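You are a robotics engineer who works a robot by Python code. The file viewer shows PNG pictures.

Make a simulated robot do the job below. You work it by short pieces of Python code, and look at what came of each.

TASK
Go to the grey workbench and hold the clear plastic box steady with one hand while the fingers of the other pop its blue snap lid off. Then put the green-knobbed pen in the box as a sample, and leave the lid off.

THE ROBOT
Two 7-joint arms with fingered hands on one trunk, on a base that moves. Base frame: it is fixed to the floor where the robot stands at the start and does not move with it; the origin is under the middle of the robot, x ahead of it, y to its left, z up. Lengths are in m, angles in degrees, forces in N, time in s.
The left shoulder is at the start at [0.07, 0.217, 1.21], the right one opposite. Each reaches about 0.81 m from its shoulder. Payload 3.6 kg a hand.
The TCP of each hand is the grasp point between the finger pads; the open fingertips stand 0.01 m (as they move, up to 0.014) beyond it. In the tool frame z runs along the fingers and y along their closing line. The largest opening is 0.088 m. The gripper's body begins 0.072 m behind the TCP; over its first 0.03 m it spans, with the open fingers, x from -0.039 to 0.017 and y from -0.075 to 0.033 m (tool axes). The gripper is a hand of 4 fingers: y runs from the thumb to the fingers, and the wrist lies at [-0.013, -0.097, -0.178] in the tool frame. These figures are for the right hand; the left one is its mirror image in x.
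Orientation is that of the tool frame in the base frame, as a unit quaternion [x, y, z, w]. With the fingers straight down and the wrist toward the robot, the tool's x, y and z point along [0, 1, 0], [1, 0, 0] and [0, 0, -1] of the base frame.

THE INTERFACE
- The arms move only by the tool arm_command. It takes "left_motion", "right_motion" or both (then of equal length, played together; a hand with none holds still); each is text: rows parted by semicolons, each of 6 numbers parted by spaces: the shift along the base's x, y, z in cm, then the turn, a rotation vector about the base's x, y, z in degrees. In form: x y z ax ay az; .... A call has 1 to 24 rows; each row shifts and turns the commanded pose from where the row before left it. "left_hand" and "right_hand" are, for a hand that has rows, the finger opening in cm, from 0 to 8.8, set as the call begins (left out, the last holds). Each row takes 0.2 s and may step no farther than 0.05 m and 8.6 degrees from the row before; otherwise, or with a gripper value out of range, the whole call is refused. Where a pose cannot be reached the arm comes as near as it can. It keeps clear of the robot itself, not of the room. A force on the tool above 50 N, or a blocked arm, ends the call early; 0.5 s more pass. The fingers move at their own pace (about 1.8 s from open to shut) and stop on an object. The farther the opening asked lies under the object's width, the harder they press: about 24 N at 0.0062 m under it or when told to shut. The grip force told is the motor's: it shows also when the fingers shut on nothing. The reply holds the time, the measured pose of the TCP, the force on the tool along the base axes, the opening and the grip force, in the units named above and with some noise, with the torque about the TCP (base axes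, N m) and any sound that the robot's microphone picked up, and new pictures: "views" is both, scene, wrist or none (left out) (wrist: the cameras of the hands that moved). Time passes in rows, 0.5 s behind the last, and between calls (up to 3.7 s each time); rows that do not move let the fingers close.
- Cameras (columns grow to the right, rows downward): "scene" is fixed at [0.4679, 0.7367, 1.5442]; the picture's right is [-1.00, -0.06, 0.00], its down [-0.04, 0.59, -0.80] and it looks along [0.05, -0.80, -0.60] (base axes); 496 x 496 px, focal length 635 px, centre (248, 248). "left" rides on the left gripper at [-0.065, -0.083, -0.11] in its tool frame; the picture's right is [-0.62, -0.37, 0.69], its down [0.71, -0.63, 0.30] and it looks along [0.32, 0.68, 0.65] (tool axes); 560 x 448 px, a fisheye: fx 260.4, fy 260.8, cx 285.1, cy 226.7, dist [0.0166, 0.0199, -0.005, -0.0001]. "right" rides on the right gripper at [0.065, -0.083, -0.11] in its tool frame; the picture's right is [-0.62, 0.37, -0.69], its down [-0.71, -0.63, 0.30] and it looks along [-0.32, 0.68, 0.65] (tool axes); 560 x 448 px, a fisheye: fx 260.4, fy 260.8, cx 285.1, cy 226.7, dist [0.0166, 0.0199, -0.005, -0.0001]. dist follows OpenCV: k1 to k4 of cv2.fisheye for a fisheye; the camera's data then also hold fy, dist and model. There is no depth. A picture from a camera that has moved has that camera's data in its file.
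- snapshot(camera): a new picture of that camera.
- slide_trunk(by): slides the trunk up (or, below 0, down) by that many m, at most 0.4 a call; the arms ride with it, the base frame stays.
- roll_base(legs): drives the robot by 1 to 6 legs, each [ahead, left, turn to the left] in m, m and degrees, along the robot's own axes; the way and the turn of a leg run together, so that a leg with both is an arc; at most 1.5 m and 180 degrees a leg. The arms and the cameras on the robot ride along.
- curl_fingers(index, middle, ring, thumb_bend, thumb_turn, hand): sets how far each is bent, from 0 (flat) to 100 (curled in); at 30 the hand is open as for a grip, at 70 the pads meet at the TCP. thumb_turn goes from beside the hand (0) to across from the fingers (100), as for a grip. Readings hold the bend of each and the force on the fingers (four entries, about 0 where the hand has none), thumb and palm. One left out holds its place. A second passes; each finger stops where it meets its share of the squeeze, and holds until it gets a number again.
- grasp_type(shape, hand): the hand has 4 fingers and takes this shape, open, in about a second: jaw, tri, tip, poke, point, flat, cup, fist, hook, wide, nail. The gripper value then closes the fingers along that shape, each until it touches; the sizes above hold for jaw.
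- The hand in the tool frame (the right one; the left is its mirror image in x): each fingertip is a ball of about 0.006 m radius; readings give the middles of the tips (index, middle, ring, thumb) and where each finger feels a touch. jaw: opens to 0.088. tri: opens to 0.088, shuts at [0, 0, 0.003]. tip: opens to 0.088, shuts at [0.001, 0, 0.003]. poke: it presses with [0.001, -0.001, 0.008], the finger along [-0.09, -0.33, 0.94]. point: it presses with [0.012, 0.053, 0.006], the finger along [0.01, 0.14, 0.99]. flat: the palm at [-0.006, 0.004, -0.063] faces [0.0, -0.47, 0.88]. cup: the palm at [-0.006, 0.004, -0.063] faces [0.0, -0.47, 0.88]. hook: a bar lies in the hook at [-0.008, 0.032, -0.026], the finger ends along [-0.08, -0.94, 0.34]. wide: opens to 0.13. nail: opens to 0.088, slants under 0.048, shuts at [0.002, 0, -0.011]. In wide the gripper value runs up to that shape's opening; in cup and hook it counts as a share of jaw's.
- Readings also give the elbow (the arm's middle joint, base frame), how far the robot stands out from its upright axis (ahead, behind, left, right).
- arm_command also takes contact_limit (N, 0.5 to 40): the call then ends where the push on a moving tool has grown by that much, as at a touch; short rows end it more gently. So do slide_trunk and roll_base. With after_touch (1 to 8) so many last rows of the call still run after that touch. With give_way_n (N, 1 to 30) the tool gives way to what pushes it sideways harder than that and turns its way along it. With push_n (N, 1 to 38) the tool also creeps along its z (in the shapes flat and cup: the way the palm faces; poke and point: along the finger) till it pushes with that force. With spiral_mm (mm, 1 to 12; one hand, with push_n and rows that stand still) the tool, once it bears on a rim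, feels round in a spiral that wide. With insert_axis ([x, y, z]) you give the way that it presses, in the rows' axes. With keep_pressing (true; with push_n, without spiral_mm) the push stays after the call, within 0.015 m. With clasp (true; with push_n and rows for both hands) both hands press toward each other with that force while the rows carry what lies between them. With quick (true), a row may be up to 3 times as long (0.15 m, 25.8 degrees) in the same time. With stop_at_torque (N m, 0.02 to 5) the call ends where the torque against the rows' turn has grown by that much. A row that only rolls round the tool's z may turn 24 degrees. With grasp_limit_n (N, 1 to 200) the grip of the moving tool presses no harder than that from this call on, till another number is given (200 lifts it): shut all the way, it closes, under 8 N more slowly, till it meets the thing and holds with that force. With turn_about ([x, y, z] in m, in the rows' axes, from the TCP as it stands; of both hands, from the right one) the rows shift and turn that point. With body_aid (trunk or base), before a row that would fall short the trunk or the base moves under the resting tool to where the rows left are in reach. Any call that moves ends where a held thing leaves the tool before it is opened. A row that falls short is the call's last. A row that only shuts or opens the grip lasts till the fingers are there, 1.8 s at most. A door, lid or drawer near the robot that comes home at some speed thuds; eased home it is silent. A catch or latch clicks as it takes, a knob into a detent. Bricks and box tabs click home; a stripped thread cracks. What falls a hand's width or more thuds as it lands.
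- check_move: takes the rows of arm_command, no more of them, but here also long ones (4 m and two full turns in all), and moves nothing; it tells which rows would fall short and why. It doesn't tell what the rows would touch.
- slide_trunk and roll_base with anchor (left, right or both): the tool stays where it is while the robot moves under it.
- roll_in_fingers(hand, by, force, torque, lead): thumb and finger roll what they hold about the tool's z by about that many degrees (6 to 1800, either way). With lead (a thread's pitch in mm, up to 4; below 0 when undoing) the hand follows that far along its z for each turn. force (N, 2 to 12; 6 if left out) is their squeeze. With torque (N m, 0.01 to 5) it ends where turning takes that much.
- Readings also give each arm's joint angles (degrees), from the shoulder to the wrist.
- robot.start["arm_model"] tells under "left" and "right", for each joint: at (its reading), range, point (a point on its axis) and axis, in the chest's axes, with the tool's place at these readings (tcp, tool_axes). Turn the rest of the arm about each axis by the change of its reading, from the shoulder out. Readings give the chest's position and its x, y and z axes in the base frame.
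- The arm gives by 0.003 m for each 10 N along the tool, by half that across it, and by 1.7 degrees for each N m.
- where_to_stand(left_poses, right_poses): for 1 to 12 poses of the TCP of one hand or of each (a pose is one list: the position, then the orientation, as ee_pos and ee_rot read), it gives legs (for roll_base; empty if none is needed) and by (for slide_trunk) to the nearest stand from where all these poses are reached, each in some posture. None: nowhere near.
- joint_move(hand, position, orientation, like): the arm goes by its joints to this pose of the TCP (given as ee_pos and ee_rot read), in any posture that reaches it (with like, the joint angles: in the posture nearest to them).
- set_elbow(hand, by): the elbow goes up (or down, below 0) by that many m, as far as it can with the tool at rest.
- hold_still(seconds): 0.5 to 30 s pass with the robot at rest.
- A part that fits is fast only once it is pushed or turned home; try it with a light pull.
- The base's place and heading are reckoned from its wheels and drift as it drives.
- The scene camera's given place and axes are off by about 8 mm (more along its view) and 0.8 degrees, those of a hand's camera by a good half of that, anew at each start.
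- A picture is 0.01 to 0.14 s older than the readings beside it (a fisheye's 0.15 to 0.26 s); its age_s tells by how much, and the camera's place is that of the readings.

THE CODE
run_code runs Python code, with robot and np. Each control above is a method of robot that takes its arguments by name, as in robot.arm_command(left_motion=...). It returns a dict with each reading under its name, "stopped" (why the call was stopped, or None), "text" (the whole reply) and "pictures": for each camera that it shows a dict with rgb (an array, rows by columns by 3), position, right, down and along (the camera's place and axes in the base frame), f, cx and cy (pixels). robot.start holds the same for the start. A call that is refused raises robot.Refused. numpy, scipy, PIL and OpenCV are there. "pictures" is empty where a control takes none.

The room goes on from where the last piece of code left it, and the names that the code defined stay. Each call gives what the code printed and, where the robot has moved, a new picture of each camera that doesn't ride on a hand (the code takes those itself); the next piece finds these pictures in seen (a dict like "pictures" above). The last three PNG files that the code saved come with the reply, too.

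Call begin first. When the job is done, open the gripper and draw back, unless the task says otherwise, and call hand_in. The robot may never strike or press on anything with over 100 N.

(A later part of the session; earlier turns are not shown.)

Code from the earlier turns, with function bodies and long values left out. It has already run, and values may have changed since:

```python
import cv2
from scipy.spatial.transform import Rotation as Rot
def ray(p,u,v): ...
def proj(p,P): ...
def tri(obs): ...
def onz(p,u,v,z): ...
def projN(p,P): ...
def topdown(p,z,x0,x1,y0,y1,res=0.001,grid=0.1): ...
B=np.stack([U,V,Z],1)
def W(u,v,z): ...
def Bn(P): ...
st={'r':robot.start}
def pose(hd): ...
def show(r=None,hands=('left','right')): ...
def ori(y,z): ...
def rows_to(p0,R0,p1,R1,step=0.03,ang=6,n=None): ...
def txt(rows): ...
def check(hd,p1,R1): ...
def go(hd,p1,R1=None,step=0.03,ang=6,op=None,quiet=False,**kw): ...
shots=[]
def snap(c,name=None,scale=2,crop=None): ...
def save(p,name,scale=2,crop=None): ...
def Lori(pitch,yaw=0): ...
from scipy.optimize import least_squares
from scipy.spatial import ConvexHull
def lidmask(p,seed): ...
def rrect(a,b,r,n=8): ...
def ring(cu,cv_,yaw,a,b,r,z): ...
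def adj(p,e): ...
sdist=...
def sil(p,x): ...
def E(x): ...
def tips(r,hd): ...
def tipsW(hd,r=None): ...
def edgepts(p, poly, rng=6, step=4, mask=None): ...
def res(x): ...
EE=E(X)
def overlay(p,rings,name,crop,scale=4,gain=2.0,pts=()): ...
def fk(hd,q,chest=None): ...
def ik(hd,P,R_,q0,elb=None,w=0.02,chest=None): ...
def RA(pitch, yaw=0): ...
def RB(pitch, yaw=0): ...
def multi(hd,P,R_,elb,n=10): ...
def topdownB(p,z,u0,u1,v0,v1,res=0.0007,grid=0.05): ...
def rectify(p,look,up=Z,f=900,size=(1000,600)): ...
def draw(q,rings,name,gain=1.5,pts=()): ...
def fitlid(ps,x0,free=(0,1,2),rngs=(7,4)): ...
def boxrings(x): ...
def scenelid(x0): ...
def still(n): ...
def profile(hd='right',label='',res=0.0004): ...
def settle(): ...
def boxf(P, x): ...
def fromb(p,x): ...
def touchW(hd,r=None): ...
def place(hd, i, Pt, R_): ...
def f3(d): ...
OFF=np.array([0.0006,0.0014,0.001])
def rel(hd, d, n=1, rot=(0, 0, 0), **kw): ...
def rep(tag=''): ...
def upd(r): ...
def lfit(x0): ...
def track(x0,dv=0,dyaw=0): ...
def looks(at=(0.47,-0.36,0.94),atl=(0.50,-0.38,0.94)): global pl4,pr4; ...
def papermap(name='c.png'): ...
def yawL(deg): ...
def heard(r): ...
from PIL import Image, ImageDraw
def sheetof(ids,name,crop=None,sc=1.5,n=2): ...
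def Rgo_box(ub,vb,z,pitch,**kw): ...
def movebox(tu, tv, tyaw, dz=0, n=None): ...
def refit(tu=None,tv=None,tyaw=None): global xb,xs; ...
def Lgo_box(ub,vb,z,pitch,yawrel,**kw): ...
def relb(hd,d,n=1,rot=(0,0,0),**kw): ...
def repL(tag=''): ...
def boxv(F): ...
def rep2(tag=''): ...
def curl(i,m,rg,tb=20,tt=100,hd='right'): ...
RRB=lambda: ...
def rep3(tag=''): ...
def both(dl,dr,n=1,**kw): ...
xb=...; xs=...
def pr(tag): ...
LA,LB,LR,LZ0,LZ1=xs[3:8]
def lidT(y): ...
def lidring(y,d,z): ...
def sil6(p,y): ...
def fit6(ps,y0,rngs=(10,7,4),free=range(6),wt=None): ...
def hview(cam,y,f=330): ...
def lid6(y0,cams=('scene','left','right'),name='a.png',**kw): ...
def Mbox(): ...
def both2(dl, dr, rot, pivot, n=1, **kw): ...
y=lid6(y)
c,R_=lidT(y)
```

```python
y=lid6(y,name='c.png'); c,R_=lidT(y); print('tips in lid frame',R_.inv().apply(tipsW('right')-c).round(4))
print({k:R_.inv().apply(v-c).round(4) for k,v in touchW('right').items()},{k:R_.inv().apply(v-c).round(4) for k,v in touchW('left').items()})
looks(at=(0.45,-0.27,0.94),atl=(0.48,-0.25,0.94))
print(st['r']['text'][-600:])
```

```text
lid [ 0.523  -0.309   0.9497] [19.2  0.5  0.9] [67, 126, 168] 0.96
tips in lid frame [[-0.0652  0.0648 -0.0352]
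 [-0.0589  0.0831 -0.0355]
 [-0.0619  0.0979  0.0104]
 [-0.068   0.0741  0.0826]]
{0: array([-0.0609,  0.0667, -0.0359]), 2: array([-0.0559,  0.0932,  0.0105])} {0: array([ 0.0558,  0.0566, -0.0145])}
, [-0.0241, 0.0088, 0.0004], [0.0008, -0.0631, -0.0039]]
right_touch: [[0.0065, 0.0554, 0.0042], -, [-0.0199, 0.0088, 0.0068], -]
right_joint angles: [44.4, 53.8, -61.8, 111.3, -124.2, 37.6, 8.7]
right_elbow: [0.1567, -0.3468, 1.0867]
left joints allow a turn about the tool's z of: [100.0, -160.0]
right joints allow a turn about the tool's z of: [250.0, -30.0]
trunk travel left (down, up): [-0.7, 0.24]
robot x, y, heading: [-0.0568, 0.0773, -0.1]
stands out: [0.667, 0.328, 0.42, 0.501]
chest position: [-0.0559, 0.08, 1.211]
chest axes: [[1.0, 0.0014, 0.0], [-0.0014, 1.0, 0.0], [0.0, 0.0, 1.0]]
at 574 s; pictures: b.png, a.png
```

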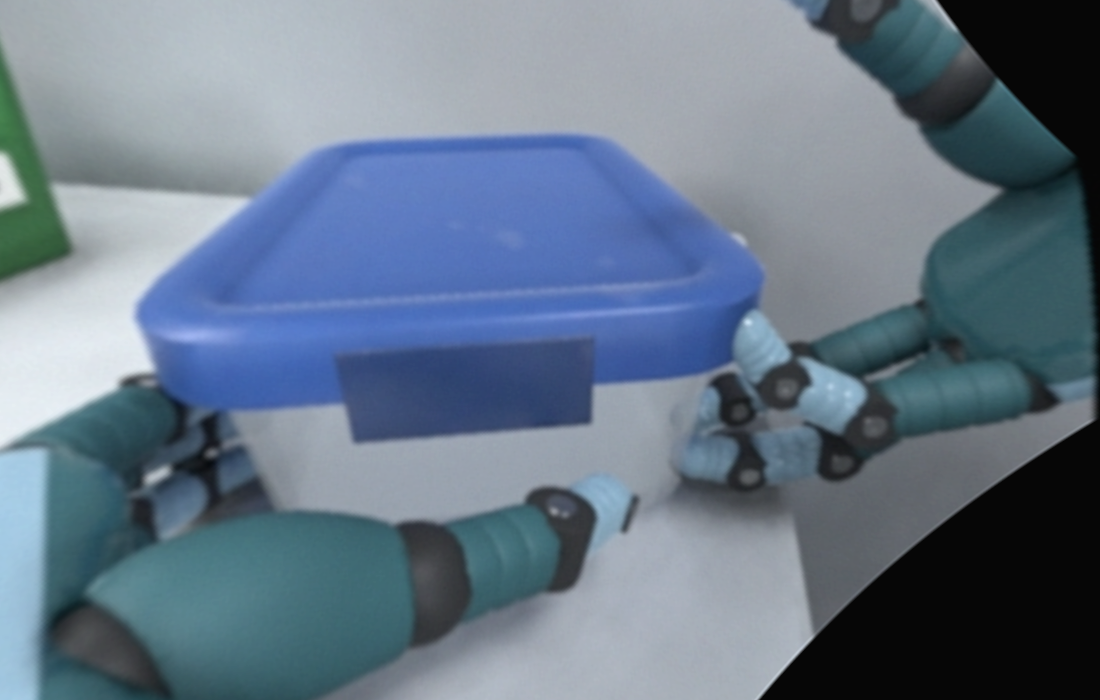

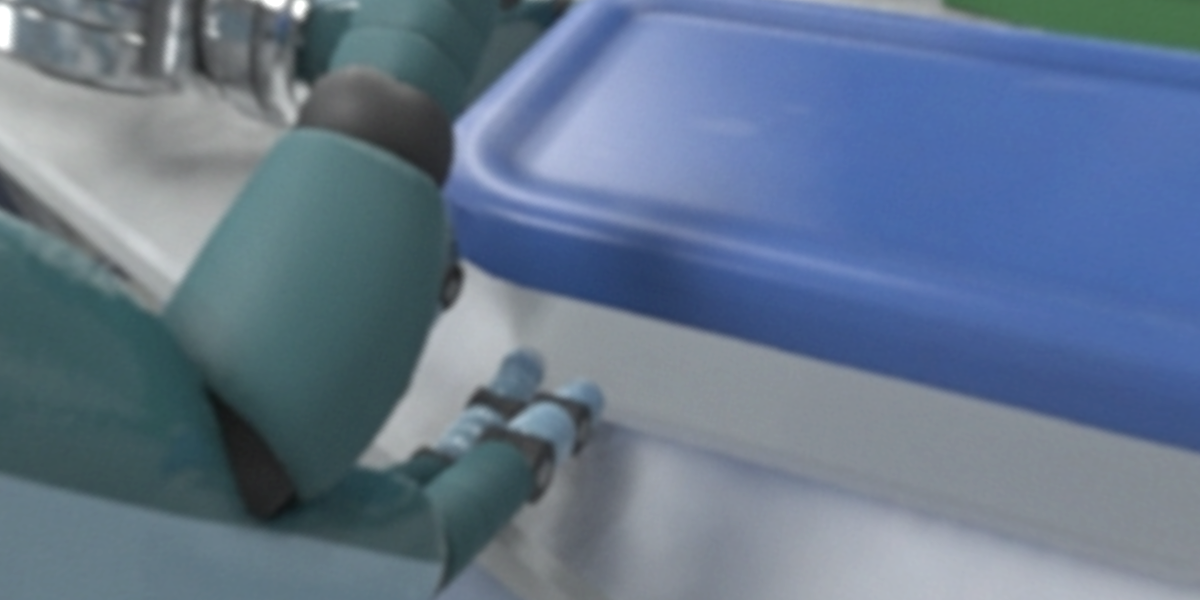

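```python
xb[:3]=[0.5236,-0.3076,np.radians(19.2)]; xs[:3]=xb[:3]-OFF
for k in range(4):
    both([0.0015,0,0],[-0.0008,0,0],1); pr('un%d'%k)
    if sum(st['r']['left_finger forces'])<0.6: break
r=relb('right',[-0.008,0,0],3); pr('off')
r=upd(robot.hold_still(seconds=2)); print(heard(r))
y=lid6(y,name='a.png')
```

```text
un0 R F [-5.3  0.3 -0.4] ff [4.2, 0.4, 1.9, 0.0, 0.0, 0.0] bend [25.0, 27.0, 67.0] tips [[-0.0666, 0.0637, 0.9156], [-0.0624, 0.0809, 0.9155], [-0.0636, 0.0938, 0.9593]] touch {0: [-0.0626, 0.064, 0.9161], 1: [-0.0562, 0.0766, 0.9133], 2: [-0.0573, 0.0895, 0.9603]} 
     L F [ 4.1 -1.3  0.8] ff [5.5, 0.0, 0.1, 0.1, 0.0, 0.0] tips [[0.06, 0.0563, 0.9337], [-0.0296, 0.1142, 0.929]] touch {0: [0.0554, 0.0555, 0.9342]}
un1 R F [-3.9  1.  -1.3] ff [4.3, 0.1, 0.0, 0.0, 0.1, 0.0] bend [26.0, 27.0, 67.0] tips [[-0.0679, 0.0654, 0.9182], [-0.0646, 0.0818, 0.9176], [-0.0642, 0.0959, 0.9635]] touch {0: [-0.0629, 0.066, 0.918]} 
     L F [4.  0.3 1.2] ff [4.2, 0.1, 0.1, 0.0, 0.0, 0.0] tips [[0.0599, 0.0549, 0.934], [-0.0281, 0.1145, 0.9297]] touch {0: [0.0567, 0.0548, 0.9349]}
un2 R F [-1.9  1.1 -1.3] ff [3.3, 0.0, 0.0, 0.0, 0.0, 0.1] bend [27.0, 27.0, 67.0] tips [[-0.067, 0.0656, 0.9183], [-0.0647, 0.083, 0.9172], [-0.0645, 0.0971, 0.9631]] touch {0: [-0.0636, 0.0659, 0.9183]} 
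     L F [ 2.8 -0.7  0.6] ff [3.0, 0.0, 0.0, 0.0, 0.1, 0.1] tips [[0.0611, 0.0549, 0.9353], [-0.0268, 0.1147, 0.9314]] touch {0: [0.0569, 0.056, 0.9359]}
un3 R F [-2.3  0.8 -0.9] ff [2.7, 0.0, 0.0, 0.0, 0.0, 0.1] bend [29.0, 27.0, 67.0] tips [[-0.0651, 0.0652, 0.9202], [-0.0648, 0.0834, 0.9167], [-0.0645, 0.0975, 0.9626]] touch {0: [-0.0621, 0.0651, 0.9204]} 
     L F [ 3.1 -0.7  0.1] ff [2.4, 0.0, 0.1, 0.1, 0.0, 0.0] tips [[0.0625, 0.055, 0.9351], [-0.0267, 0.1144, 0.931]] touch {0: [0.0578, 0.0558, 0.9362]}
off R F [0.2 0.4 0.2] ff [0.2, 0.0, 0.1, 0.0, 0.0, 0.0] bend [31.0, 27.0, 67.0] tips [[-0.0716, 0.0641, 0.9263], [-0.0713, 0.082, 0.9207], [-0.0713, 0.0962, 0.9665]] touch {} 
     L F [-0.6  0.1 -0.3] ff [0.1, 0.0, 0.0, 0.0, 0.0, 0.0] tips [[0.0592, 0.0575, 0.9328], [-0.0286, 0.1167, 0.9288]] touch {}

lid [ 0.5215 -0.309   0.9485] [20.   0.  -0.3] [68, 97, 163] 0.57
at 580 s; pictures: scene
```

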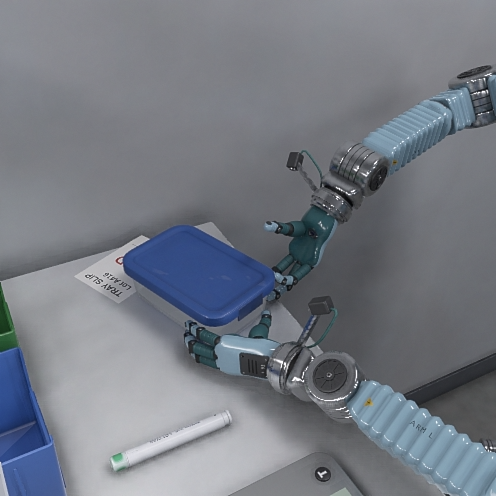

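```python
_snap=snap
def snap(c,name=None,scale=2,crop=None):
    r=robot.snapshot(camera=c); h=heard(r)
    if h.strip(): print('SOUND(snap):',h)
    p=r['pictures'][c]; shots.append((c,p))
    if name: save(p,name,scale,crop)
    return p
refit(0.5221,-0.3076,20)
relb('right',[-0.02,0,0.003],3); pr('back')
r=upd(robot.grasp_type(shape='jaw',hand='right'))
r=upd(robot.arm_command(right_motion=still(6),right_hand=3.2)); print(r['right_fingertips'])
Rn=RB(10,np.degrees(xb[2])-2)
r=go('right',B@fromb([-0.095,0.012,0.965],xb),Rn,step=0.012,ang=3,contact_limit=5); pr('R set')
# left: yaw about index tip
def rotL(deg,pivot,d=(0,0,0),n=1):
    M=Mbox(); P,_=pose('left'); rv=np.array([0,0,deg],float); pv=B@np.array(pivot)
    dd=Rot.from_rotvec(np.radians(rv)).apply(P-pv)+pv-P+M@np.array(d,float)
    return upd(robot.arm_command(left_motion=txt([np.r_[dd*100/n,rv/n]]*n)))
for k in range(4):
    rotL(2.0,tipsW('left')[0],(0.0003,-0.001,0),2); repL(k)
    if st['r']['left_finger forces'][4]>0.25: break
looks(at=(0.46,-0.31,0.94),atl=(0.48,-0.27,0.94))
```

```text
fit [ 0.5204 -0.3073  0.3552] [56] 0.23
box [ 0.521  -0.3059] 20.4
back R F [ 0.1 -0.7  0.2] ff [0.0, 0.1, 0.0, 0.1, 0.0, 0.0] bend [31.0, 27.0, 67.0] tips [[-0.0895, 0.0642, 0.9274], [-0.0888, 0.0821, 0.9218], [-0.0886, 0.0963, 0.9676]] touch {} 
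     L F [0.8 0.3 0. ] ff [0.1, 0.0, 0.1, 0.1, 0.0, 0.0] tips [[0.0638, 0.0526, 0.9329], [-0.0239, 0.1147, 0.9286]] touch {}
[[0.0054, 0.0218, 0.0033], [-0.0092, 0.0222, 0.0029], [-0.023, 0.0219, 0.0006], [0.0, -0.0235, 0.0023]]
t 587.3 stopped: None
  right uvz [ 0.4295 -0.3269  0.9636] y [-0.17 -0.05 -0.98] z [ 0.93  0.31 -0.18] F [0.7 0.6 0.4] T [-0.01 -0.02 -0.02] open 0.0308 grip 0.2
      elbow [-0.047 -0.386  1.115] q [51.8, 56.4, -62.8, 100.6, -100.9, 46.1, -14.2] ff [0.1, 0.0, 0.0, 0.0, 0.1, 0.0] bend [55.0, 55.0, 56.0, 56.0, 100.0]
R set R F [0.9 0.3 0.4] ff [0.1, 0.0, 0.0, 0.0, 0.1, 0.0] bend [55.0, 55.0, 56.0] tips [[-0.0939, 0.0069, 0.9415], [-0.0938, 0.0216, 0.9413], [-0.0955, 0.0354, 0.9421]] touch {} 
     L F [0.1 0.5 0. ] ff [0.0, 0.0, 0.0, 0.0, 0.0, 0.1] tips [[0.0638, 0.0526, 0.9327], [-0.0239, 0.1147, 0.9287]] touch {}
0 L F [-0.4 -0.1 -0.1] ff [0.0, 0.0, 0.1, 0.1, 0.0, 0.0] open 0.095 tips [[0.0637, 0.0499, 0.9324], [0.0655, 0.0528, 0.9191], [0.0694, 0.0569, 0.9066], [-0.0261, 0.1089, 0.9282]] touch {} | R F [ 0.7 -0.3  0.3]
1 L F [0.4 0.8 1. ] ff [0.0, 0.1, 0.1, 0.0, 0.0, 0.1] open 0.095 tips [[0.0648, 0.0479, 0.933], [0.0666, 0.0509, 0.9198], [0.0703, 0.0551, 0.9073], [-0.0268, 0.1041, 0.9287]] touch {} | R F [-0.5 -0.4  0.4]
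2 L F [1.  0.3 0.4] ff [0.0, 0.1, 0.0, 0.0, 0.4, 0.0] open 0.095 tips [[0.0643, 0.0474, 0.9331], [0.0659, 0.0504, 0.9198], [0.0695, 0.0548, 0.9073], [-0.0293, 0.1001, 0.9289]] touch {} | R F [-0.6 -0.2 -0.6]
at 589 s; pictures: scene, b.png, a.png
```

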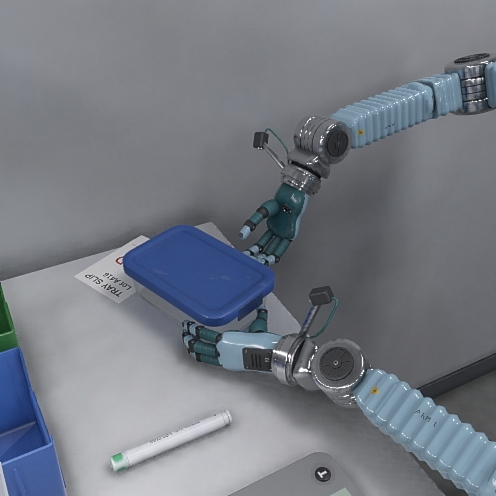

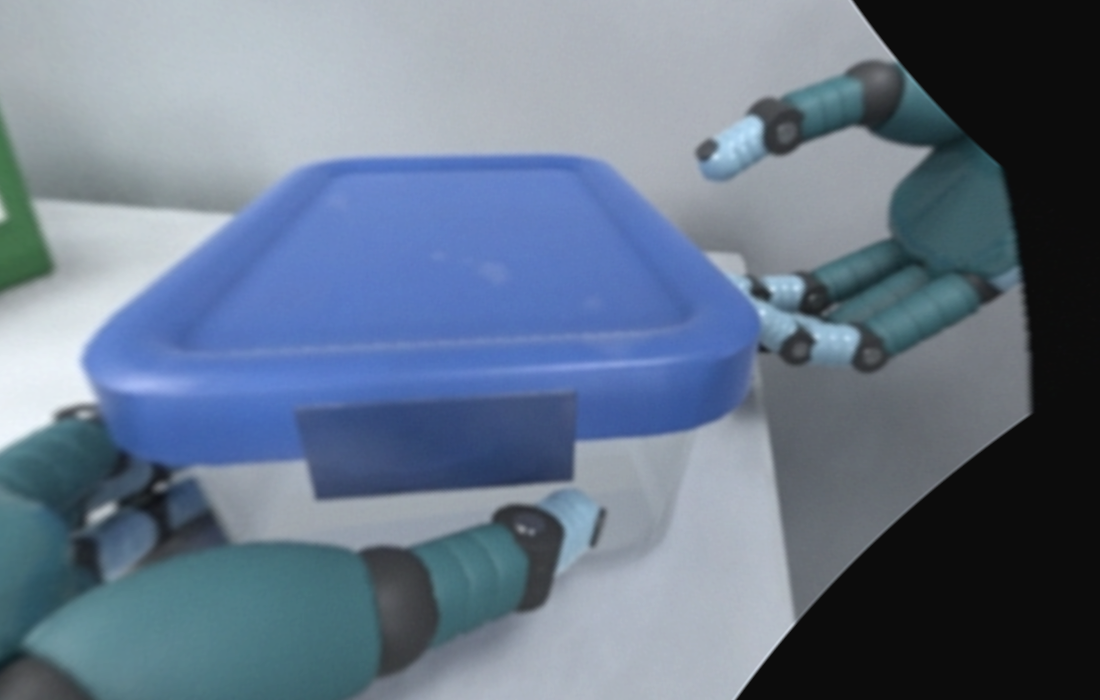

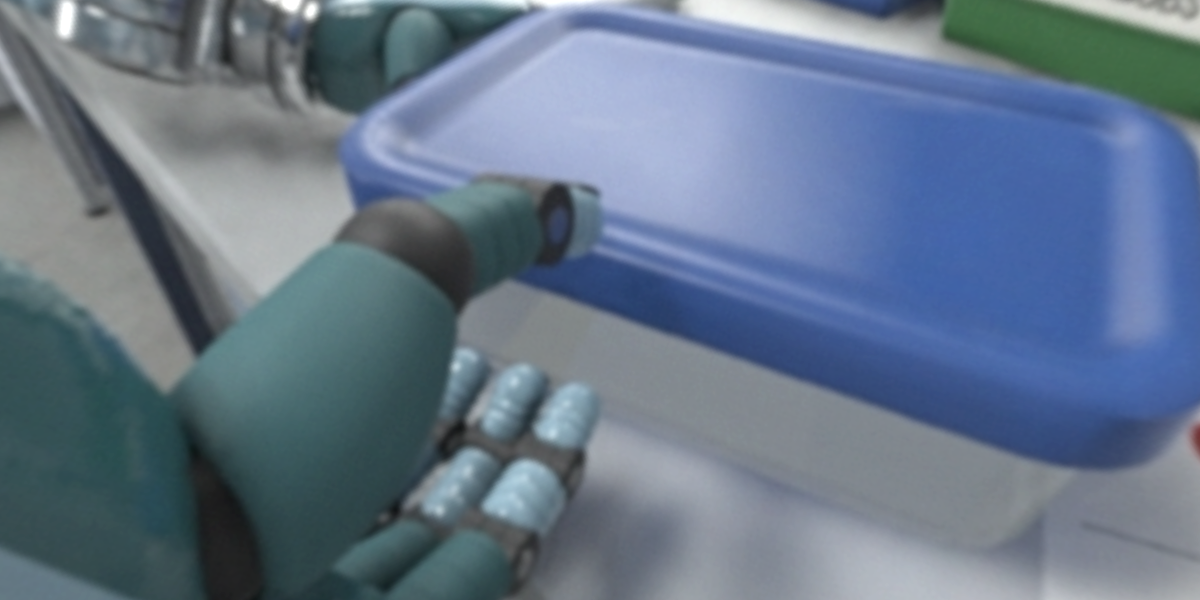

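```python
refit()
Pt=place('right',1,fromb([-0.075,0.028,0.940],xb),RB(10,np.degrees(xb[2])-3))
r=go('right',Pt,RB(10,np.degrees(xb[2])-3),step=0.005,ang=2,contact_limit=4,quiet=True); pr('near')
for k in range(8):
    relb('right',[0.0012,0,0],1); pr(k)
    if sum(st['r']['right_finger forces'][:3])>0.45: break
refit(); pr('fit')
```

```text
fit [ 0.5205 -0.3075  0.3541] [46] 0.22
box [ 0.5211 -0.3061] 20.3
near R F [-0.5 -0.7  0.4] ff [0.0, 0.0, 0.0, 0.0, 0.0, 0.1] bend [55.0, 55.0, 56.0] tips [[-0.0762, 0.0135, 0.9419], [-0.076, 0.0281, 0.9415], [-0.0775, 0.042, 0.9422]] touch {} 
     L F [-0.5  0.8  0. ] ff [0.0, 0.0, 0.1, 0.1, 0.2, 0.0] tips [[0.0643, 0.0477, 0.9331], [-0.0293, 0.1003, 0.9289]] touch {}
0 R F [-0.3 -0.5 -0.3] ff [0.0, 0.1, 0.0, 0.0, 0.1, 0.0] bend [55.0, 55.0, 56.0] tips [[-0.0767, 0.0134, 0.9421], [-0.0764, 0.028, 0.9417], [-0.0779, 0.0419, 0.9424]] touch {} 
     L F [-0.1  0.1  0.5] ff [0.1, 0.0, 0.0, 0.0, 0.4, 0.0] tips [[0.064, 0.0477, 0.9333], [-0.0297, 0.1003, 0.9291]] touch {}
1 R F [ 0.6  0.2 -0.7] ff [0.1, 0.1, 0.0, 0.0, 0.0, 0.0] bend [55.0, 55.0, 56.0] tips [[-0.075, 0.0135, 0.9422], [-0.0747, 0.0281, 0.9418], [-0.0762, 0.042, 0.9425]] touch {} 
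     L F [ 0.2  0.1 -0.3] ff [0.1, 0.1, 0.0, 0.0, 0.3, 0.0] tips [[0.0641, 0.0476, 0.9332], [-0.0296, 0.1002, 0.929]] touch {}
2 R F [ 0.1 -0.  -1. ] ff [0.0, 0.0, 0.1, 0.0, 0.0, 0.0] bend [55.0, 55.0, 56.0] tips [[-0.0727, 0.0146, 0.9422], [-0.0724, 0.0292, 0.9418], [-0.0739, 0.0431, 0.9425]] touch {} 
     L F [ 0.5 -0.5  0.1] ff [0.0, 0.1, 0.0, 0.0, 0.2, 0.0] tips [[0.0641, 0.0476, 0.9332], [-0.0296, 0.1002, 0.929]] touch {}
3 R F [ 0.4  0.2 -0.8] ff [0.0, 0.1, 0.0, 0.1, 0.0, 0.0] bend [55.0, 55.0, 56.0] tips [[-0.0708, 0.0127, 0.9424], [-0.0705, 0.0273, 0.942], [-0.072, 0.0412, 0.9427]] touch {} 
     L F [0.2 0.4 1.3] ff [0.0, 0.0, 0.0, 0.1, 0.0, 0.0] tips [[0.0641, 0.0476, 0.9332], [-0.0296, 0.1002, 0.929]] touch {}
4 R F [-0.3 -0.3  0.9] ff [0.0, 0.2, 0.0, 0.0, 0.0, 0.0] bend [55.0, 55.0, 56.0] tips [[-0.0709, 0.0128, 0.9425], [-0.0706, 0.0274, 0.9421], [-0.0721, 0.0413, 0.9428]] touch {} 
     L F [-0.4 -0.6  0.3] ff [0.1, 0.0, 0.0, 0.0, 0.1, 0.0] tips [[0.0641, 0.0476, 0.9332], [-0.0296, 0.1002, 0.929]] touch {}
5 R F [-0.4 -0.9  0.2] ff [0.0, 0.4, 0.0, 0.0, 0.0, 0.0] bend [55.0, 56.0, 56.0] tips [[-0.0691, 0.014, 0.9416], [-0.0688, 0.0286, 0.9412], [-0.0703, 0.0425, 0.9419]] touch {1: [-0.0615, 0.0324, 0.9421]} 
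     L F [ 0.1  0.3 -0.7] ff [0.1, 0.0, 0.0, 0.0, 0.0, 0.1] tips [[0.0641, 0.0476, 0.9332], [-0.0296, 0.1002, 0.929]] touch {}
6 R F [-0.8 -0.5  0.5] ff [0.0, 0.2, 0.1, 0.1, 0.0, 0.0] bend [55.0, 56.0, 56.0] tips [[-0.0692, 0.0139, 0.9416], [-0.0689, 0.0285, 0.9412], [-0.0704, 0.0424, 0.9419]] touch {} 
     L F [-0.4 -0.2  0.2] ff [0.1, 0.0, 0.0, 0.0, 0.0, 0.0] tips [[0.064, 0.0476, 0.9333], [-0.0296, 0.1002, 0.9291]] touch {}
7 R F [-0.8  0.2  1.1] ff [0.1, 0.4, 0.0, 0.0, 0.0, 0.1] bend [55.0, 56.0, 56.0] tips [[-0.0689, 0.0134, 0.9425], [-0.0686, 0.028, 0.9421], [-0.0701, 0.0419, 0.9428]] touch {1: [-0.0612, 0.0308, 0.9439]} 
     L F [ 1.2  0.1 -0.8] ff [0.1, 0.1, 0.0, 0.1, 0.1, 0.0] tips [[0.064, 0.0476, 0.9333], [-0.0296, 0.1002, 0.9291]] touch {}
fit [ 0.5239 -0.3068  0.3396] [42] 0.22
box [ 0.5245 -0.3054] 19.5
fit R F [-0.8  0.2  1.1] ff [0.1, 0.4, 0.0, 0.0, 0.0, 0.1] bend [55.0, 56.0, 56.0] tips [[-0.0725, 0.0129, 0.9425], [-0.0725, 0.0275, 0.9421], [-0.0742, 0.0414, 0.9428]] touch {1: [-0.0651, 0.0304, 0.9439]} 
     L F [ 1.2  0.1 -0.8] ff [0.1, 0.1, 0.0, 0.1, 0.1, 0.0] tips [[0.0599, 0.049, 0.9333], [-0.0346, 0.1003, 0.9291]] touch {}
at 594 s; pictures: scene
```

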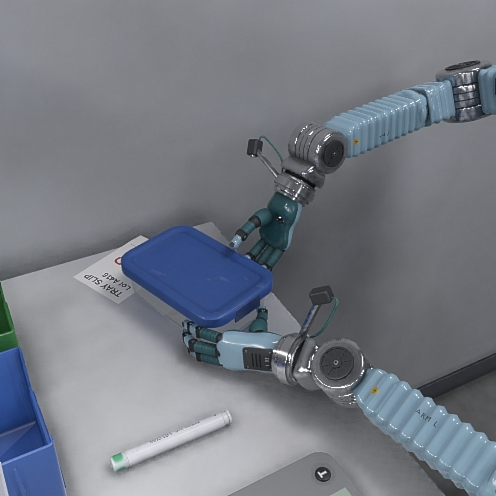

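```python
y=lid6([xb[0],xb[1],0.9495,xb[2],0,0],cams=('right',),name=None,free=(0,1,2,3)); c,R_=lidT(y); print('tips in lid frame (right cam)',R_.inv().apply(tipsW('right')-c).round(4))
relb('right',[0.0,0,0.004],2); pr('up4')
relb('right',[-0.0008,0,0.0],1,right_hand=2.4); pr('2.4')
r=upd(robot.arm_command(right_motion=still(8),right_hand=0,grasp_limit_n=16)); pr('pinched'); print(r['right_opening'],r['right_grip_force'])
y=lid6([xb[0],xb[1],0.952,xb[2],0,0.04],name='a.png'); c,R_=lidT(y); print('tips in lid frame',R_.inv().apply(tipsW('right')-c).round(4))
looks(at=(0.46,-0.31,0.94),atl=(0.48,-0.27,0.94))
```

```text
lid [ 0.523  -0.3107  0.948 ] [19.5  0.   0. ] [158] 0.49
tips in lid frame (right cam) [[-0.0694  0.0173 -0.0056]
 [-0.0693  0.0319 -0.0059]
 [-0.071   0.0458 -0.0052]
 [-0.0624  0.0225  0.0392]]
up4 R F [-1.  -1.   0.1] ff [0.1, 0.6, 0.0, 0.0, 0.1, 0.0] bend [55.0, 55.0, 56.0] tips [[-0.0729, 0.0127, 0.946], [-0.0721, 0.027, 0.9443], [-0.0746, 0.0412, 0.9463]] touch {1: [-0.0661, 0.0308, 0.9448]} 
     L F [ 0.8 -0.1 -0.2] ff [0.4, 0.0, 0.1, 0.0, 0.0, 0.0] tips [[0.0607, 0.0497, 0.9336], [-0.0345, 0.1003, 0.9291]] touch {0: [0.0549, 0.0491, 0.9338]}
2.4 R F [-0.7 -0.2  0.1] ff [0.0, 0.9, 0.1, 0.1, 0.0, 0.0] bend [57.0, 59.0, 59.0] tips [[-0.0724, 0.0126, 0.9483], [-0.0719, 0.0275, 0.9502], [-0.0748, 0.0416, 0.9504]] touch {1: [-0.0659, 0.0302, 0.9506]} 
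     L F [ 1.3 -0.1 -0.4] ff [1.2, 0.0, 0.1, 0.0, 0.1, 0.0] tips [[0.0611, 0.0499, 0.9336], [-0.0341, 0.1004, 0.9291]] touch {0: [0.0557, 0.0654, 0.9382]}
pinched R F [-0.9 -0.3 -0.2] ff [8.9, 5.3, 3.5, 0.0, 16.4, 0.0] bend [65.0, 65.0, 65.0] tips [[-0.0699, 0.0127, 0.9564], [-0.0704, 0.027, 0.9568], [-0.0729, 0.0412, 0.957]] touch {0: [-0.0706, 0.012, 0.9599], 1: [-0.0693, 0.0271, 0.9592], 2: [-0.0715, 0.0411, 0.9597], 3: [-0.0678, 0.0186, 0.9759]} 
     L F [ 1.7  0.8 -1.1] ff [1.3, 0.0, 0.0, 0.0, 0.0, 0.0] tips [[0.0604, 0.0509, 0.9339], [-0.034, 0.1005, 0.929]] touch {0: [0.0552, 0.0496, 0.9335]}
0.0092 16.0
lid [ 0.5271 -0.3088  0.9517] [20.3  1.3  2.1] [56, 80, 160] 0.56
tips in lid frame [[-0.0711  0.0178  0.0017]
 [-0.0715  0.032   0.0017]
 [-0.0738  0.0463  0.0015]
 [-0.0686  0.0231  0.0258]]
at 599 s; pictures: scene, b.png, a.png
```

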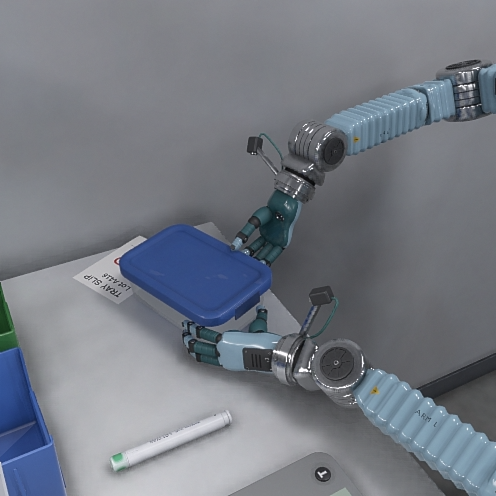

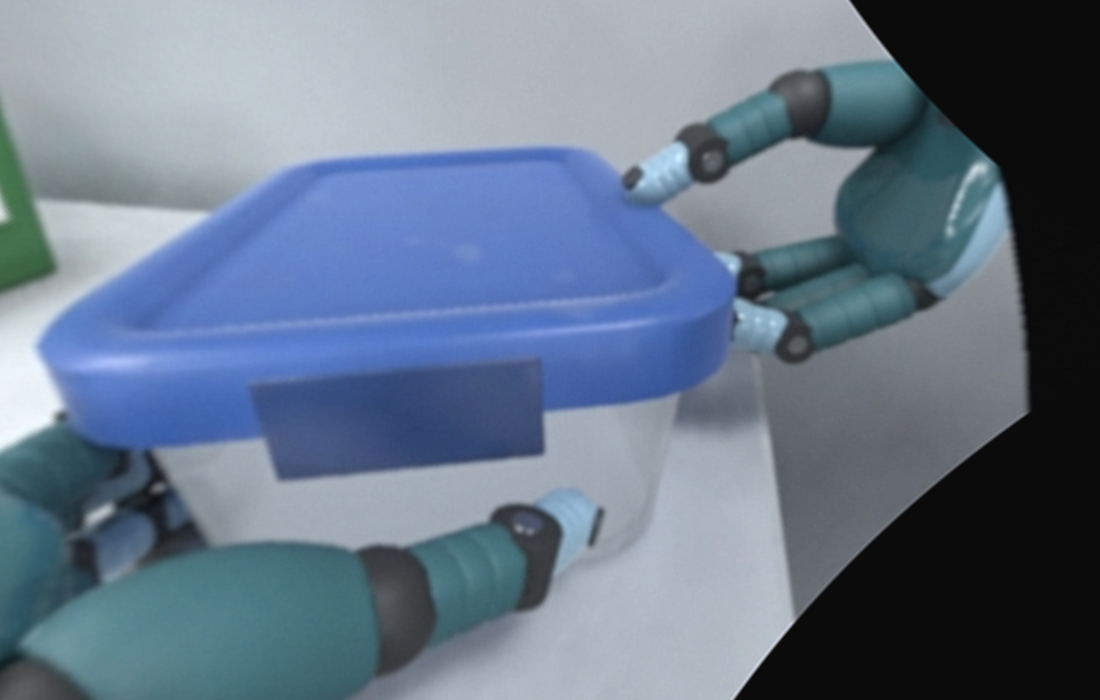

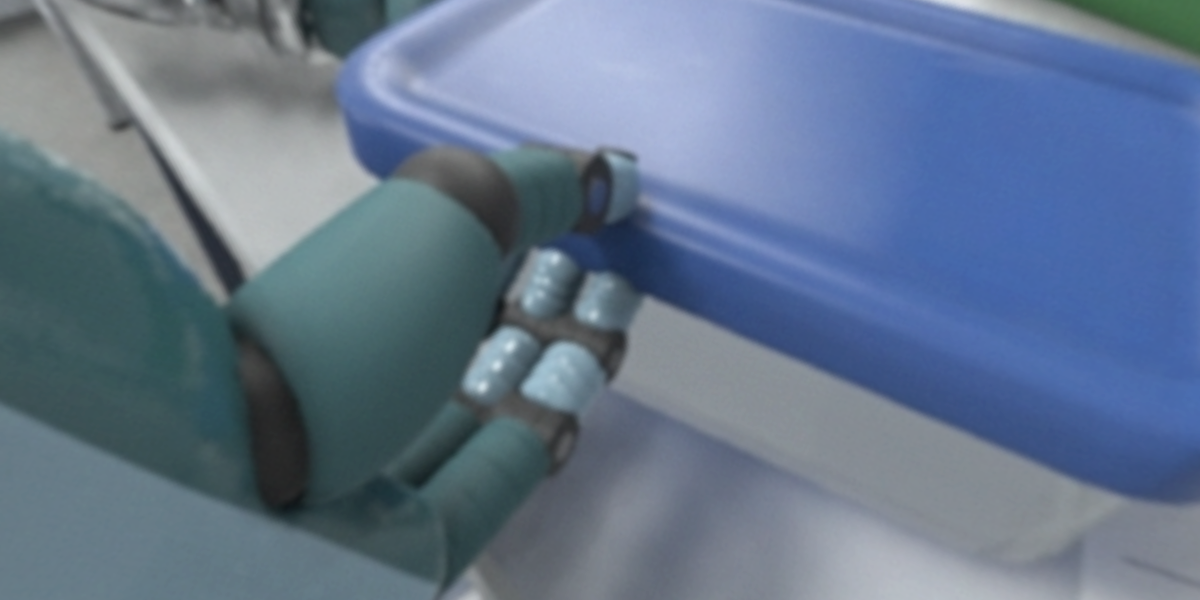

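```python
for k in range(3):
    relb('right',[-0.0003,0,0.003],1); pr(k)
y=lid6(y+np.array([0,0,0.005,0,0,0.05]),name=None); c,R_=lidT(y); print('tips in lid frame',R_.inv().apply(tipsW('right')-c).round(4))
looks(at=(0.46,-0.31,0.94),atl=(0.48,-0.27,0.94))
p=snap('scene','c.png',4,(100,190,350,390))
```

```text
0 R F [-1.  -0.3  0. ] ff [9.0, 5.7, 3.2, 0.1, 16.1, 0.0] bend [65.0, 65.0, 66.0] tips [[-0.0695, 0.0131, 0.9597], [-0.0701, 0.0273, 0.9601], [-0.0725, 0.0415, 0.9603]] touch {0: [-0.0704, 0.0134, 0.9623], 1: [-0.0684, 0.0277, 0.9633], 2: [-0.0721, 0.0416, 0.9633], 3: [-0.0668, 0.0179, 0.9798]} 
     L F [ 1.8 -0.6 -1.1] ff [1.1, 0.1, 0.1, 0.0, 0.1, 0.0] tips [[0.0603, 0.0507, 0.9339], [-0.0341, 0.1003, 0.929]] touch {0: [0.0561, 0.0498, 0.9351]}
1 R F [-0.2 -0.  -0.7] ff [9.1, 4.8, 3.1, 0.0, 15.7, 0.1] bend [65.0, 65.0, 66.0] tips [[-0.0704, 0.0132, 0.9608], [-0.0709, 0.0274, 0.9612], [-0.0734, 0.0416, 0.9614]] touch {0: [-0.0704, 0.0129, 0.9637], 1: [-0.0697, 0.0281, 0.9641], 2: [-0.0732, 0.0406, 0.9653], 3: [-0.0682, 0.0181, 0.9803]} 
     L F [ 1.1  0.1 -0.7] ff [0.5, 0.0, 0.1, 0.1, 0.0, 0.0] tips [[0.059, 0.0497, 0.9322], [-0.0342, 0.1005, 0.9293]] touch {0: [0.0541, 0.0491, 0.9345]}
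2 R F [-0.5 -0.2 -1.4] ff [9.2, 4.6, 2.9, 0.0, 15.4, 0.0] bend [65.0, 65.0, 66.0] tips [[-0.0698, 0.0131, 0.9645], [-0.0703, 0.0273, 0.9649], [-0.0728, 0.0415, 0.9651]] touch {0: [-0.0702, 0.0131, 0.9669], 1: [-0.0691, 0.0275, 0.9677], 2: [-0.0727, 0.0413, 0.969], 3: [-0.0681, 0.0181, 0.9849]} 
     L F [0.5 0.7 0.7] ff [0.0, 0.0, 0.0, 0.0, 0.1, 0.0] tips [[0.06, 0.0507, 0.9337], [-0.0344, 0.1005, 0.929]] touch {}
lid [ 0.5262 -0.3088  0.9565] [19.9  2.2  4.7] [58, 113, 163] 0.71
tips in lid frame [[-0.0705  0.0175  0.0016]
 [-0.071   0.0317  0.0014]
 [-0.0733  0.0459  0.0008]
 [-0.0691  0.0232  0.0257]]
at 600 s; pictures: scene, b.png, a.png, c.png
```

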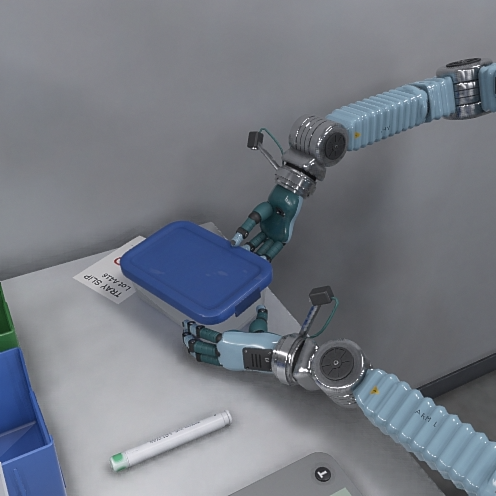

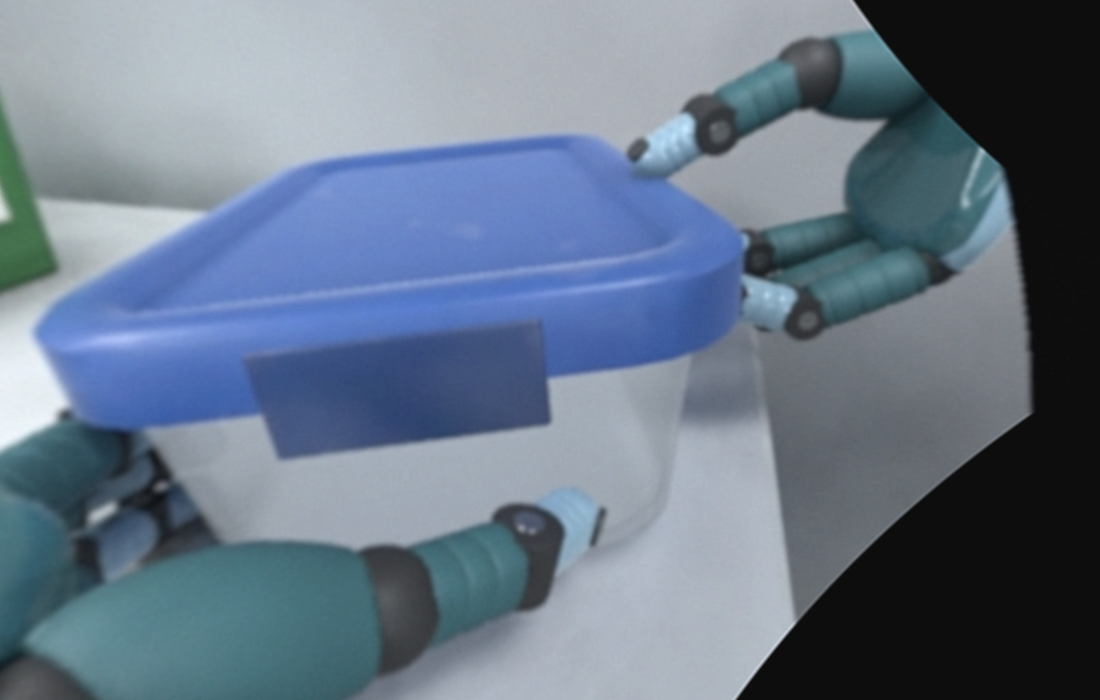

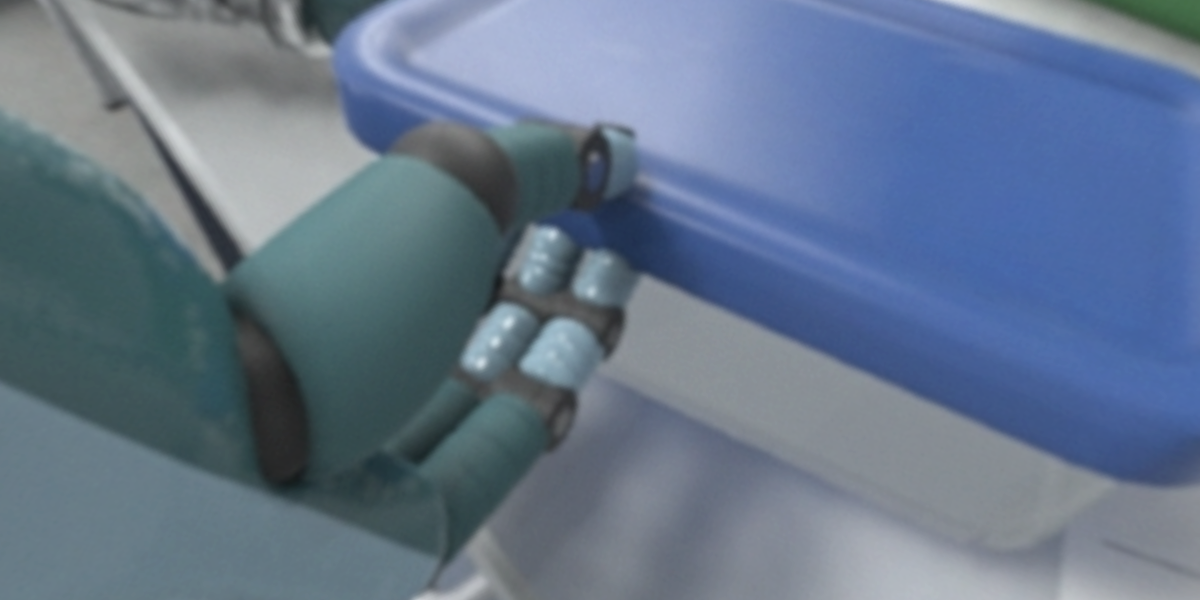

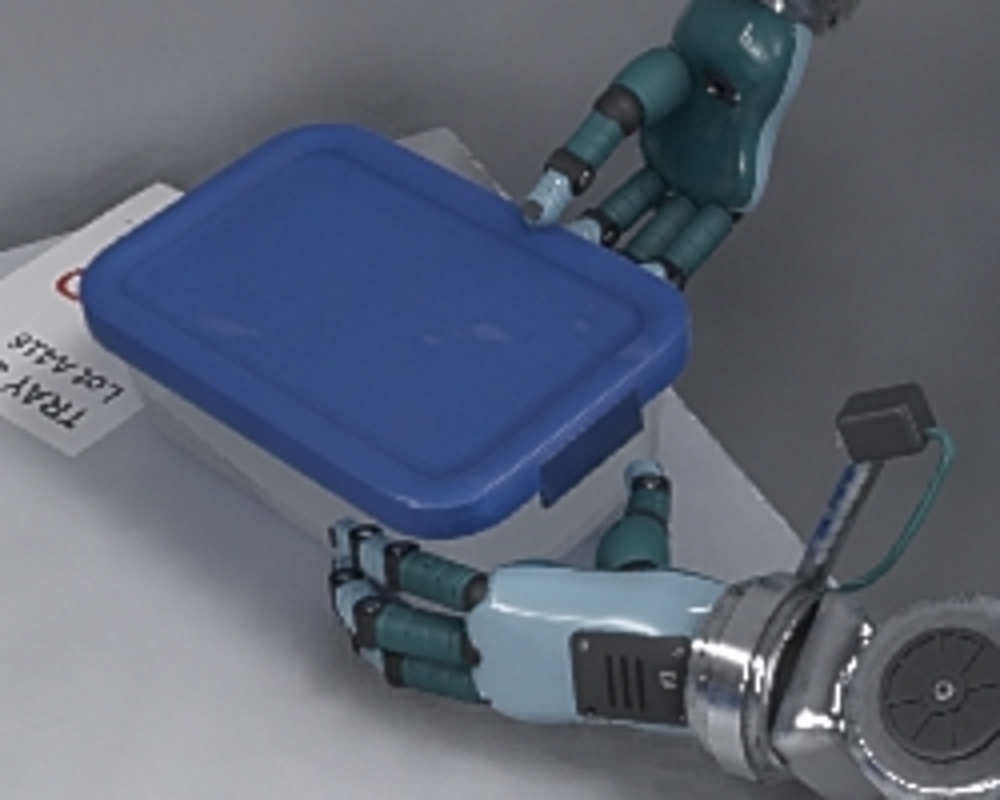

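```python
r=upd(robot.hold_still(seconds=2)); print(boxv(r['right_mean force']),boxv(r['left_mean force']))
ids=[i for i,(c,p) in enumerate(shots) if c=='left'][-6:]; print(ids)
ims=[]
for i in (ids[0],ids[2],ids[-1]):
    q=rectify(adj(shots[i][1],EE['L']),W(0.455,-0.25,0.92),f=1100,size=(560,640)); ims.append(draw(q,[],None,gain=2.0))
Image.fromarray(np.hstack(ims)).save('a.png')
```

```text
[ 0.2158 -0.0441 -1.2   ] [ 0.2147  0.148  -0.21  ]
[266, 269, 275, 277, 280, 282]
at 602 s; pictures: scene, a.png
```

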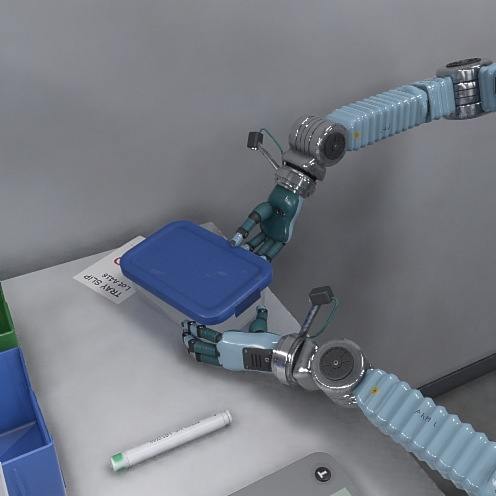

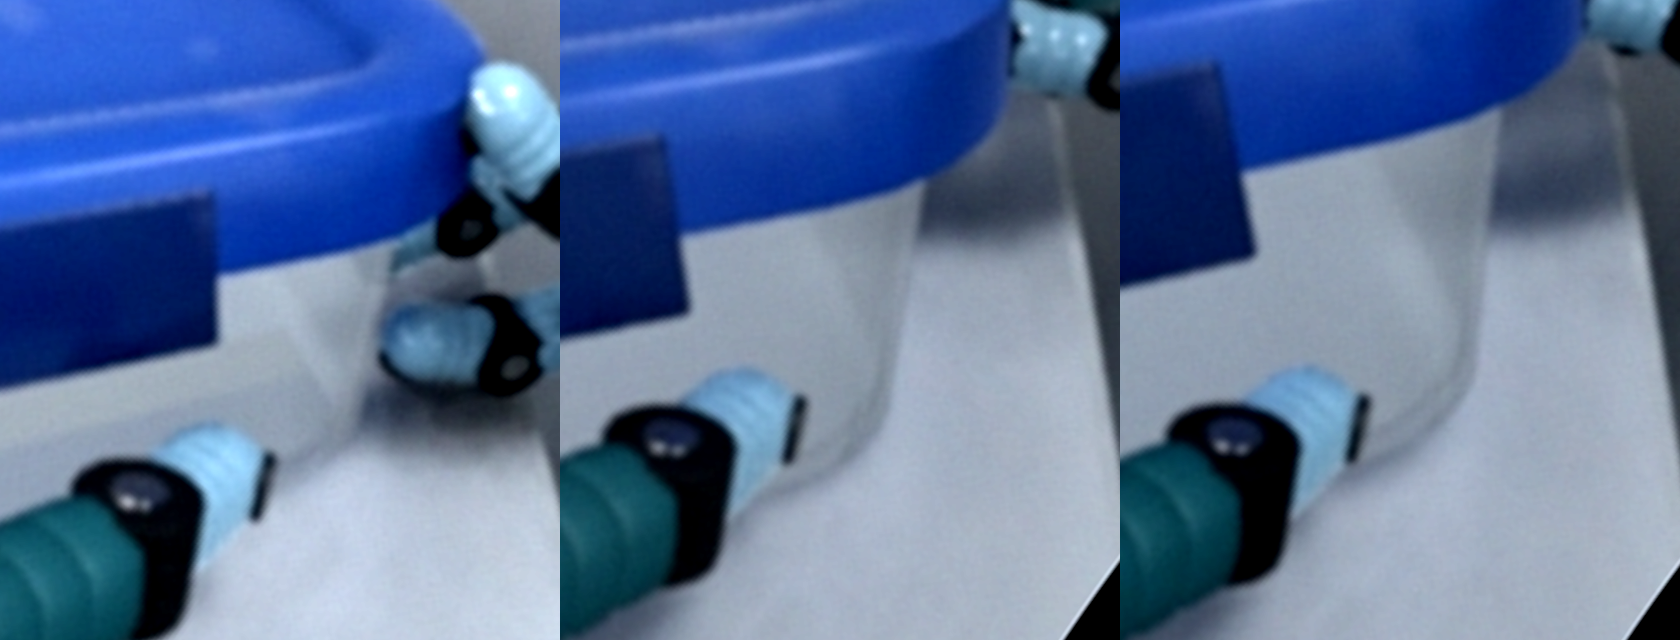

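```python
for k in range(4):
    relb('right',[-0.0003,0,-0.0033],1)
pr('down')
r=upd(robot.arm_command(right_motion=still(4),right_hand=3.4,grasp_limit_n=200)); pr('open')
relb('right',[-0.022,0,-0.002],4); pr('back')
refit()
# left hand: open a bit, go deeper
relb('left',[0.003,0.003,0],1)
r=upd(robot.arm_command(left_motion=still(3),left_hand=10.4)); repL('opened')
Ln=Lori(14,np.degrees(xb[2])-31.5)
Pt=place('left',0,fromb([0.066,0.040,0.9365],xb),Ln)
r=go('left',Pt,Ln,step=0.003,ang=1.2,quiet=True,contact_limit=4); repL('deep')
refit(); repL(); show()
```

```text
down R F [-1.4  0.1 -0.4] ff [9.3, 4.1, 3.6, 0.0, 16.9, 0.0] bend [66.0, 65.0, 66.0] tips [[-0.0708, 0.0139, 0.9549], [-0.0703, 0.0283, 0.9539], [-0.0728, 0.0425, 0.9541]] touch {0: [-0.0714, 0.0132, 0.9579], 1: [-0.0701, 0.0291, 0.958], 2: [-0.0715, 0.0426, 0.9578], 3: [-0.0675, 0.0188, 0.974]} 
     L F [ 1.5 -0.1  0.2] ff [0.6, 0.1, 0.1, 0.0, 0.3, 0.0] tips [[0.0616, 0.0507, 0.9341], [-0.0343, 0.1005, 0.9293]] touch {0: [0.0559, 0.0497, 0.9337]}
open R F [ 0.8 -0.1 -0.4] ff [0.1, 0.0, 0.0, 0.1, 0.0, 0.0] bend [54.0, 54.0, 55.0] tips [[-0.072, 0.0133, 0.9417], [-0.0722, 0.0275, 0.942], [-0.0743, 0.0423, 0.9423]] touch {} 
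     L F [-0.2 -0.4 -0.1] ff [0.0, 0.1, 0.0, 0.1, 0.0, 0.0] tips [[0.0605, 0.0492, 0.9336], [-0.0344, 0.1004, 0.9292]] touch {}
back R F [-0.1 -0.5  0. ] ff [0.0, 0.0, 0.0, 0.0, 0.1, 0.1] bend [54.0, 54.0, 55.0] tips [[-0.0961, 0.0126, 0.9383], [-0.0964, 0.0269, 0.9386], [-0.0985, 0.0417, 0.9389]] touch {} 
     L F [-0.3  0.3  0. ] ff [0.0, 0.0, 0.0, 0.0, 0.0, 0.1] tips [[0.0604, 0.0493, 0.9337], [-0.0345, 0.1006, 0.9293]] touch {}
fit [ 0.5233 -0.3074  0.3562] [46] 0.21
box [ 0.5239 -0.306 ] 20.5
opened L F [0.2 0.1 0.3] ff [0.0, 0.1, 0.0, 0.1, 0.0, 0.1] open 0.1027 tips [[0.0723, 0.0525, 0.9354], [0.0727, 0.0538, 0.9197], [0.0778, 0.0592, 0.9074], [-0.03, 0.1083, 0.9292]] touch {} | R F [ 1.3 -0.9  0.4]
deep L F [-0.5  0.3  0.3] ff [0.2, 0.0, 0.0, 0.0, 0.1, 0.1] open 0.1027 tips [[0.0643, 0.0398, 0.9386], [0.0648, 0.0411, 0.9229], [0.0702, 0.0462, 0.9105], [-0.0346, 0.1013, 0.9324]] touch {} | R F [0.1 0.4 0.7]
fit [ 0.5228 -0.3079  0.3583] [43] 0.2
box [ 0.5234 -0.3065] 20.6
 L F [-0.5  0.3  0.3] ff [0.2, 0.0, 0.0, 0.0, 0.1, 0.1] open 0.1027 tips [[0.0651, 0.0399, 0.9386], [0.0656, 0.0412, 0.9229], [0.0709, 0.0463, 0.9105], [-0.0338, 0.1017, 0.9324]] touch {} | R F [0.1 0.4 0.7]
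t 610.8 stopped: None
  left uvz [ 0.5128 -0.2372  0.9319] y [ 0.98 -0.19 -0.  ] z [-0.18 -0.95 -0.24] F [-0.5  0.3  0.3] T [ 0.01  0.   -0.03] open 0.1027 grip 0.0
      elbow [0.35  0.259 1.   ] q [32.1, 27.7, -54.9, 86.7, -16.6, -14.7, 141.2] ff [0.2, 0.0, 0.0, 0.0, 0.1, 0.1] bend [25.0, 25.0, 23.0, 1.0, 98.0]
  right uvz [ 0.4283 -0.3198  0.9613] y [-0.16 -0.05 -0.99] z [ 0.94  0.29 -0.17] F [0.1 0.4 0.7] T [ 0.01 -0.02 -0.01] open 0.0331 grip 0.1
      elbow [-0.049 -0.383  1.113] q [50.9, 56.3, -63.0, 102.3, -104.3, 45.1, -10.6] ff [0.0, 0.1, 0.1, 0.1, 0.0, 0.0] bend [54.0, 54.0, 55.0, 55.0, 100.0]
at 611 s; pictures: scene
```

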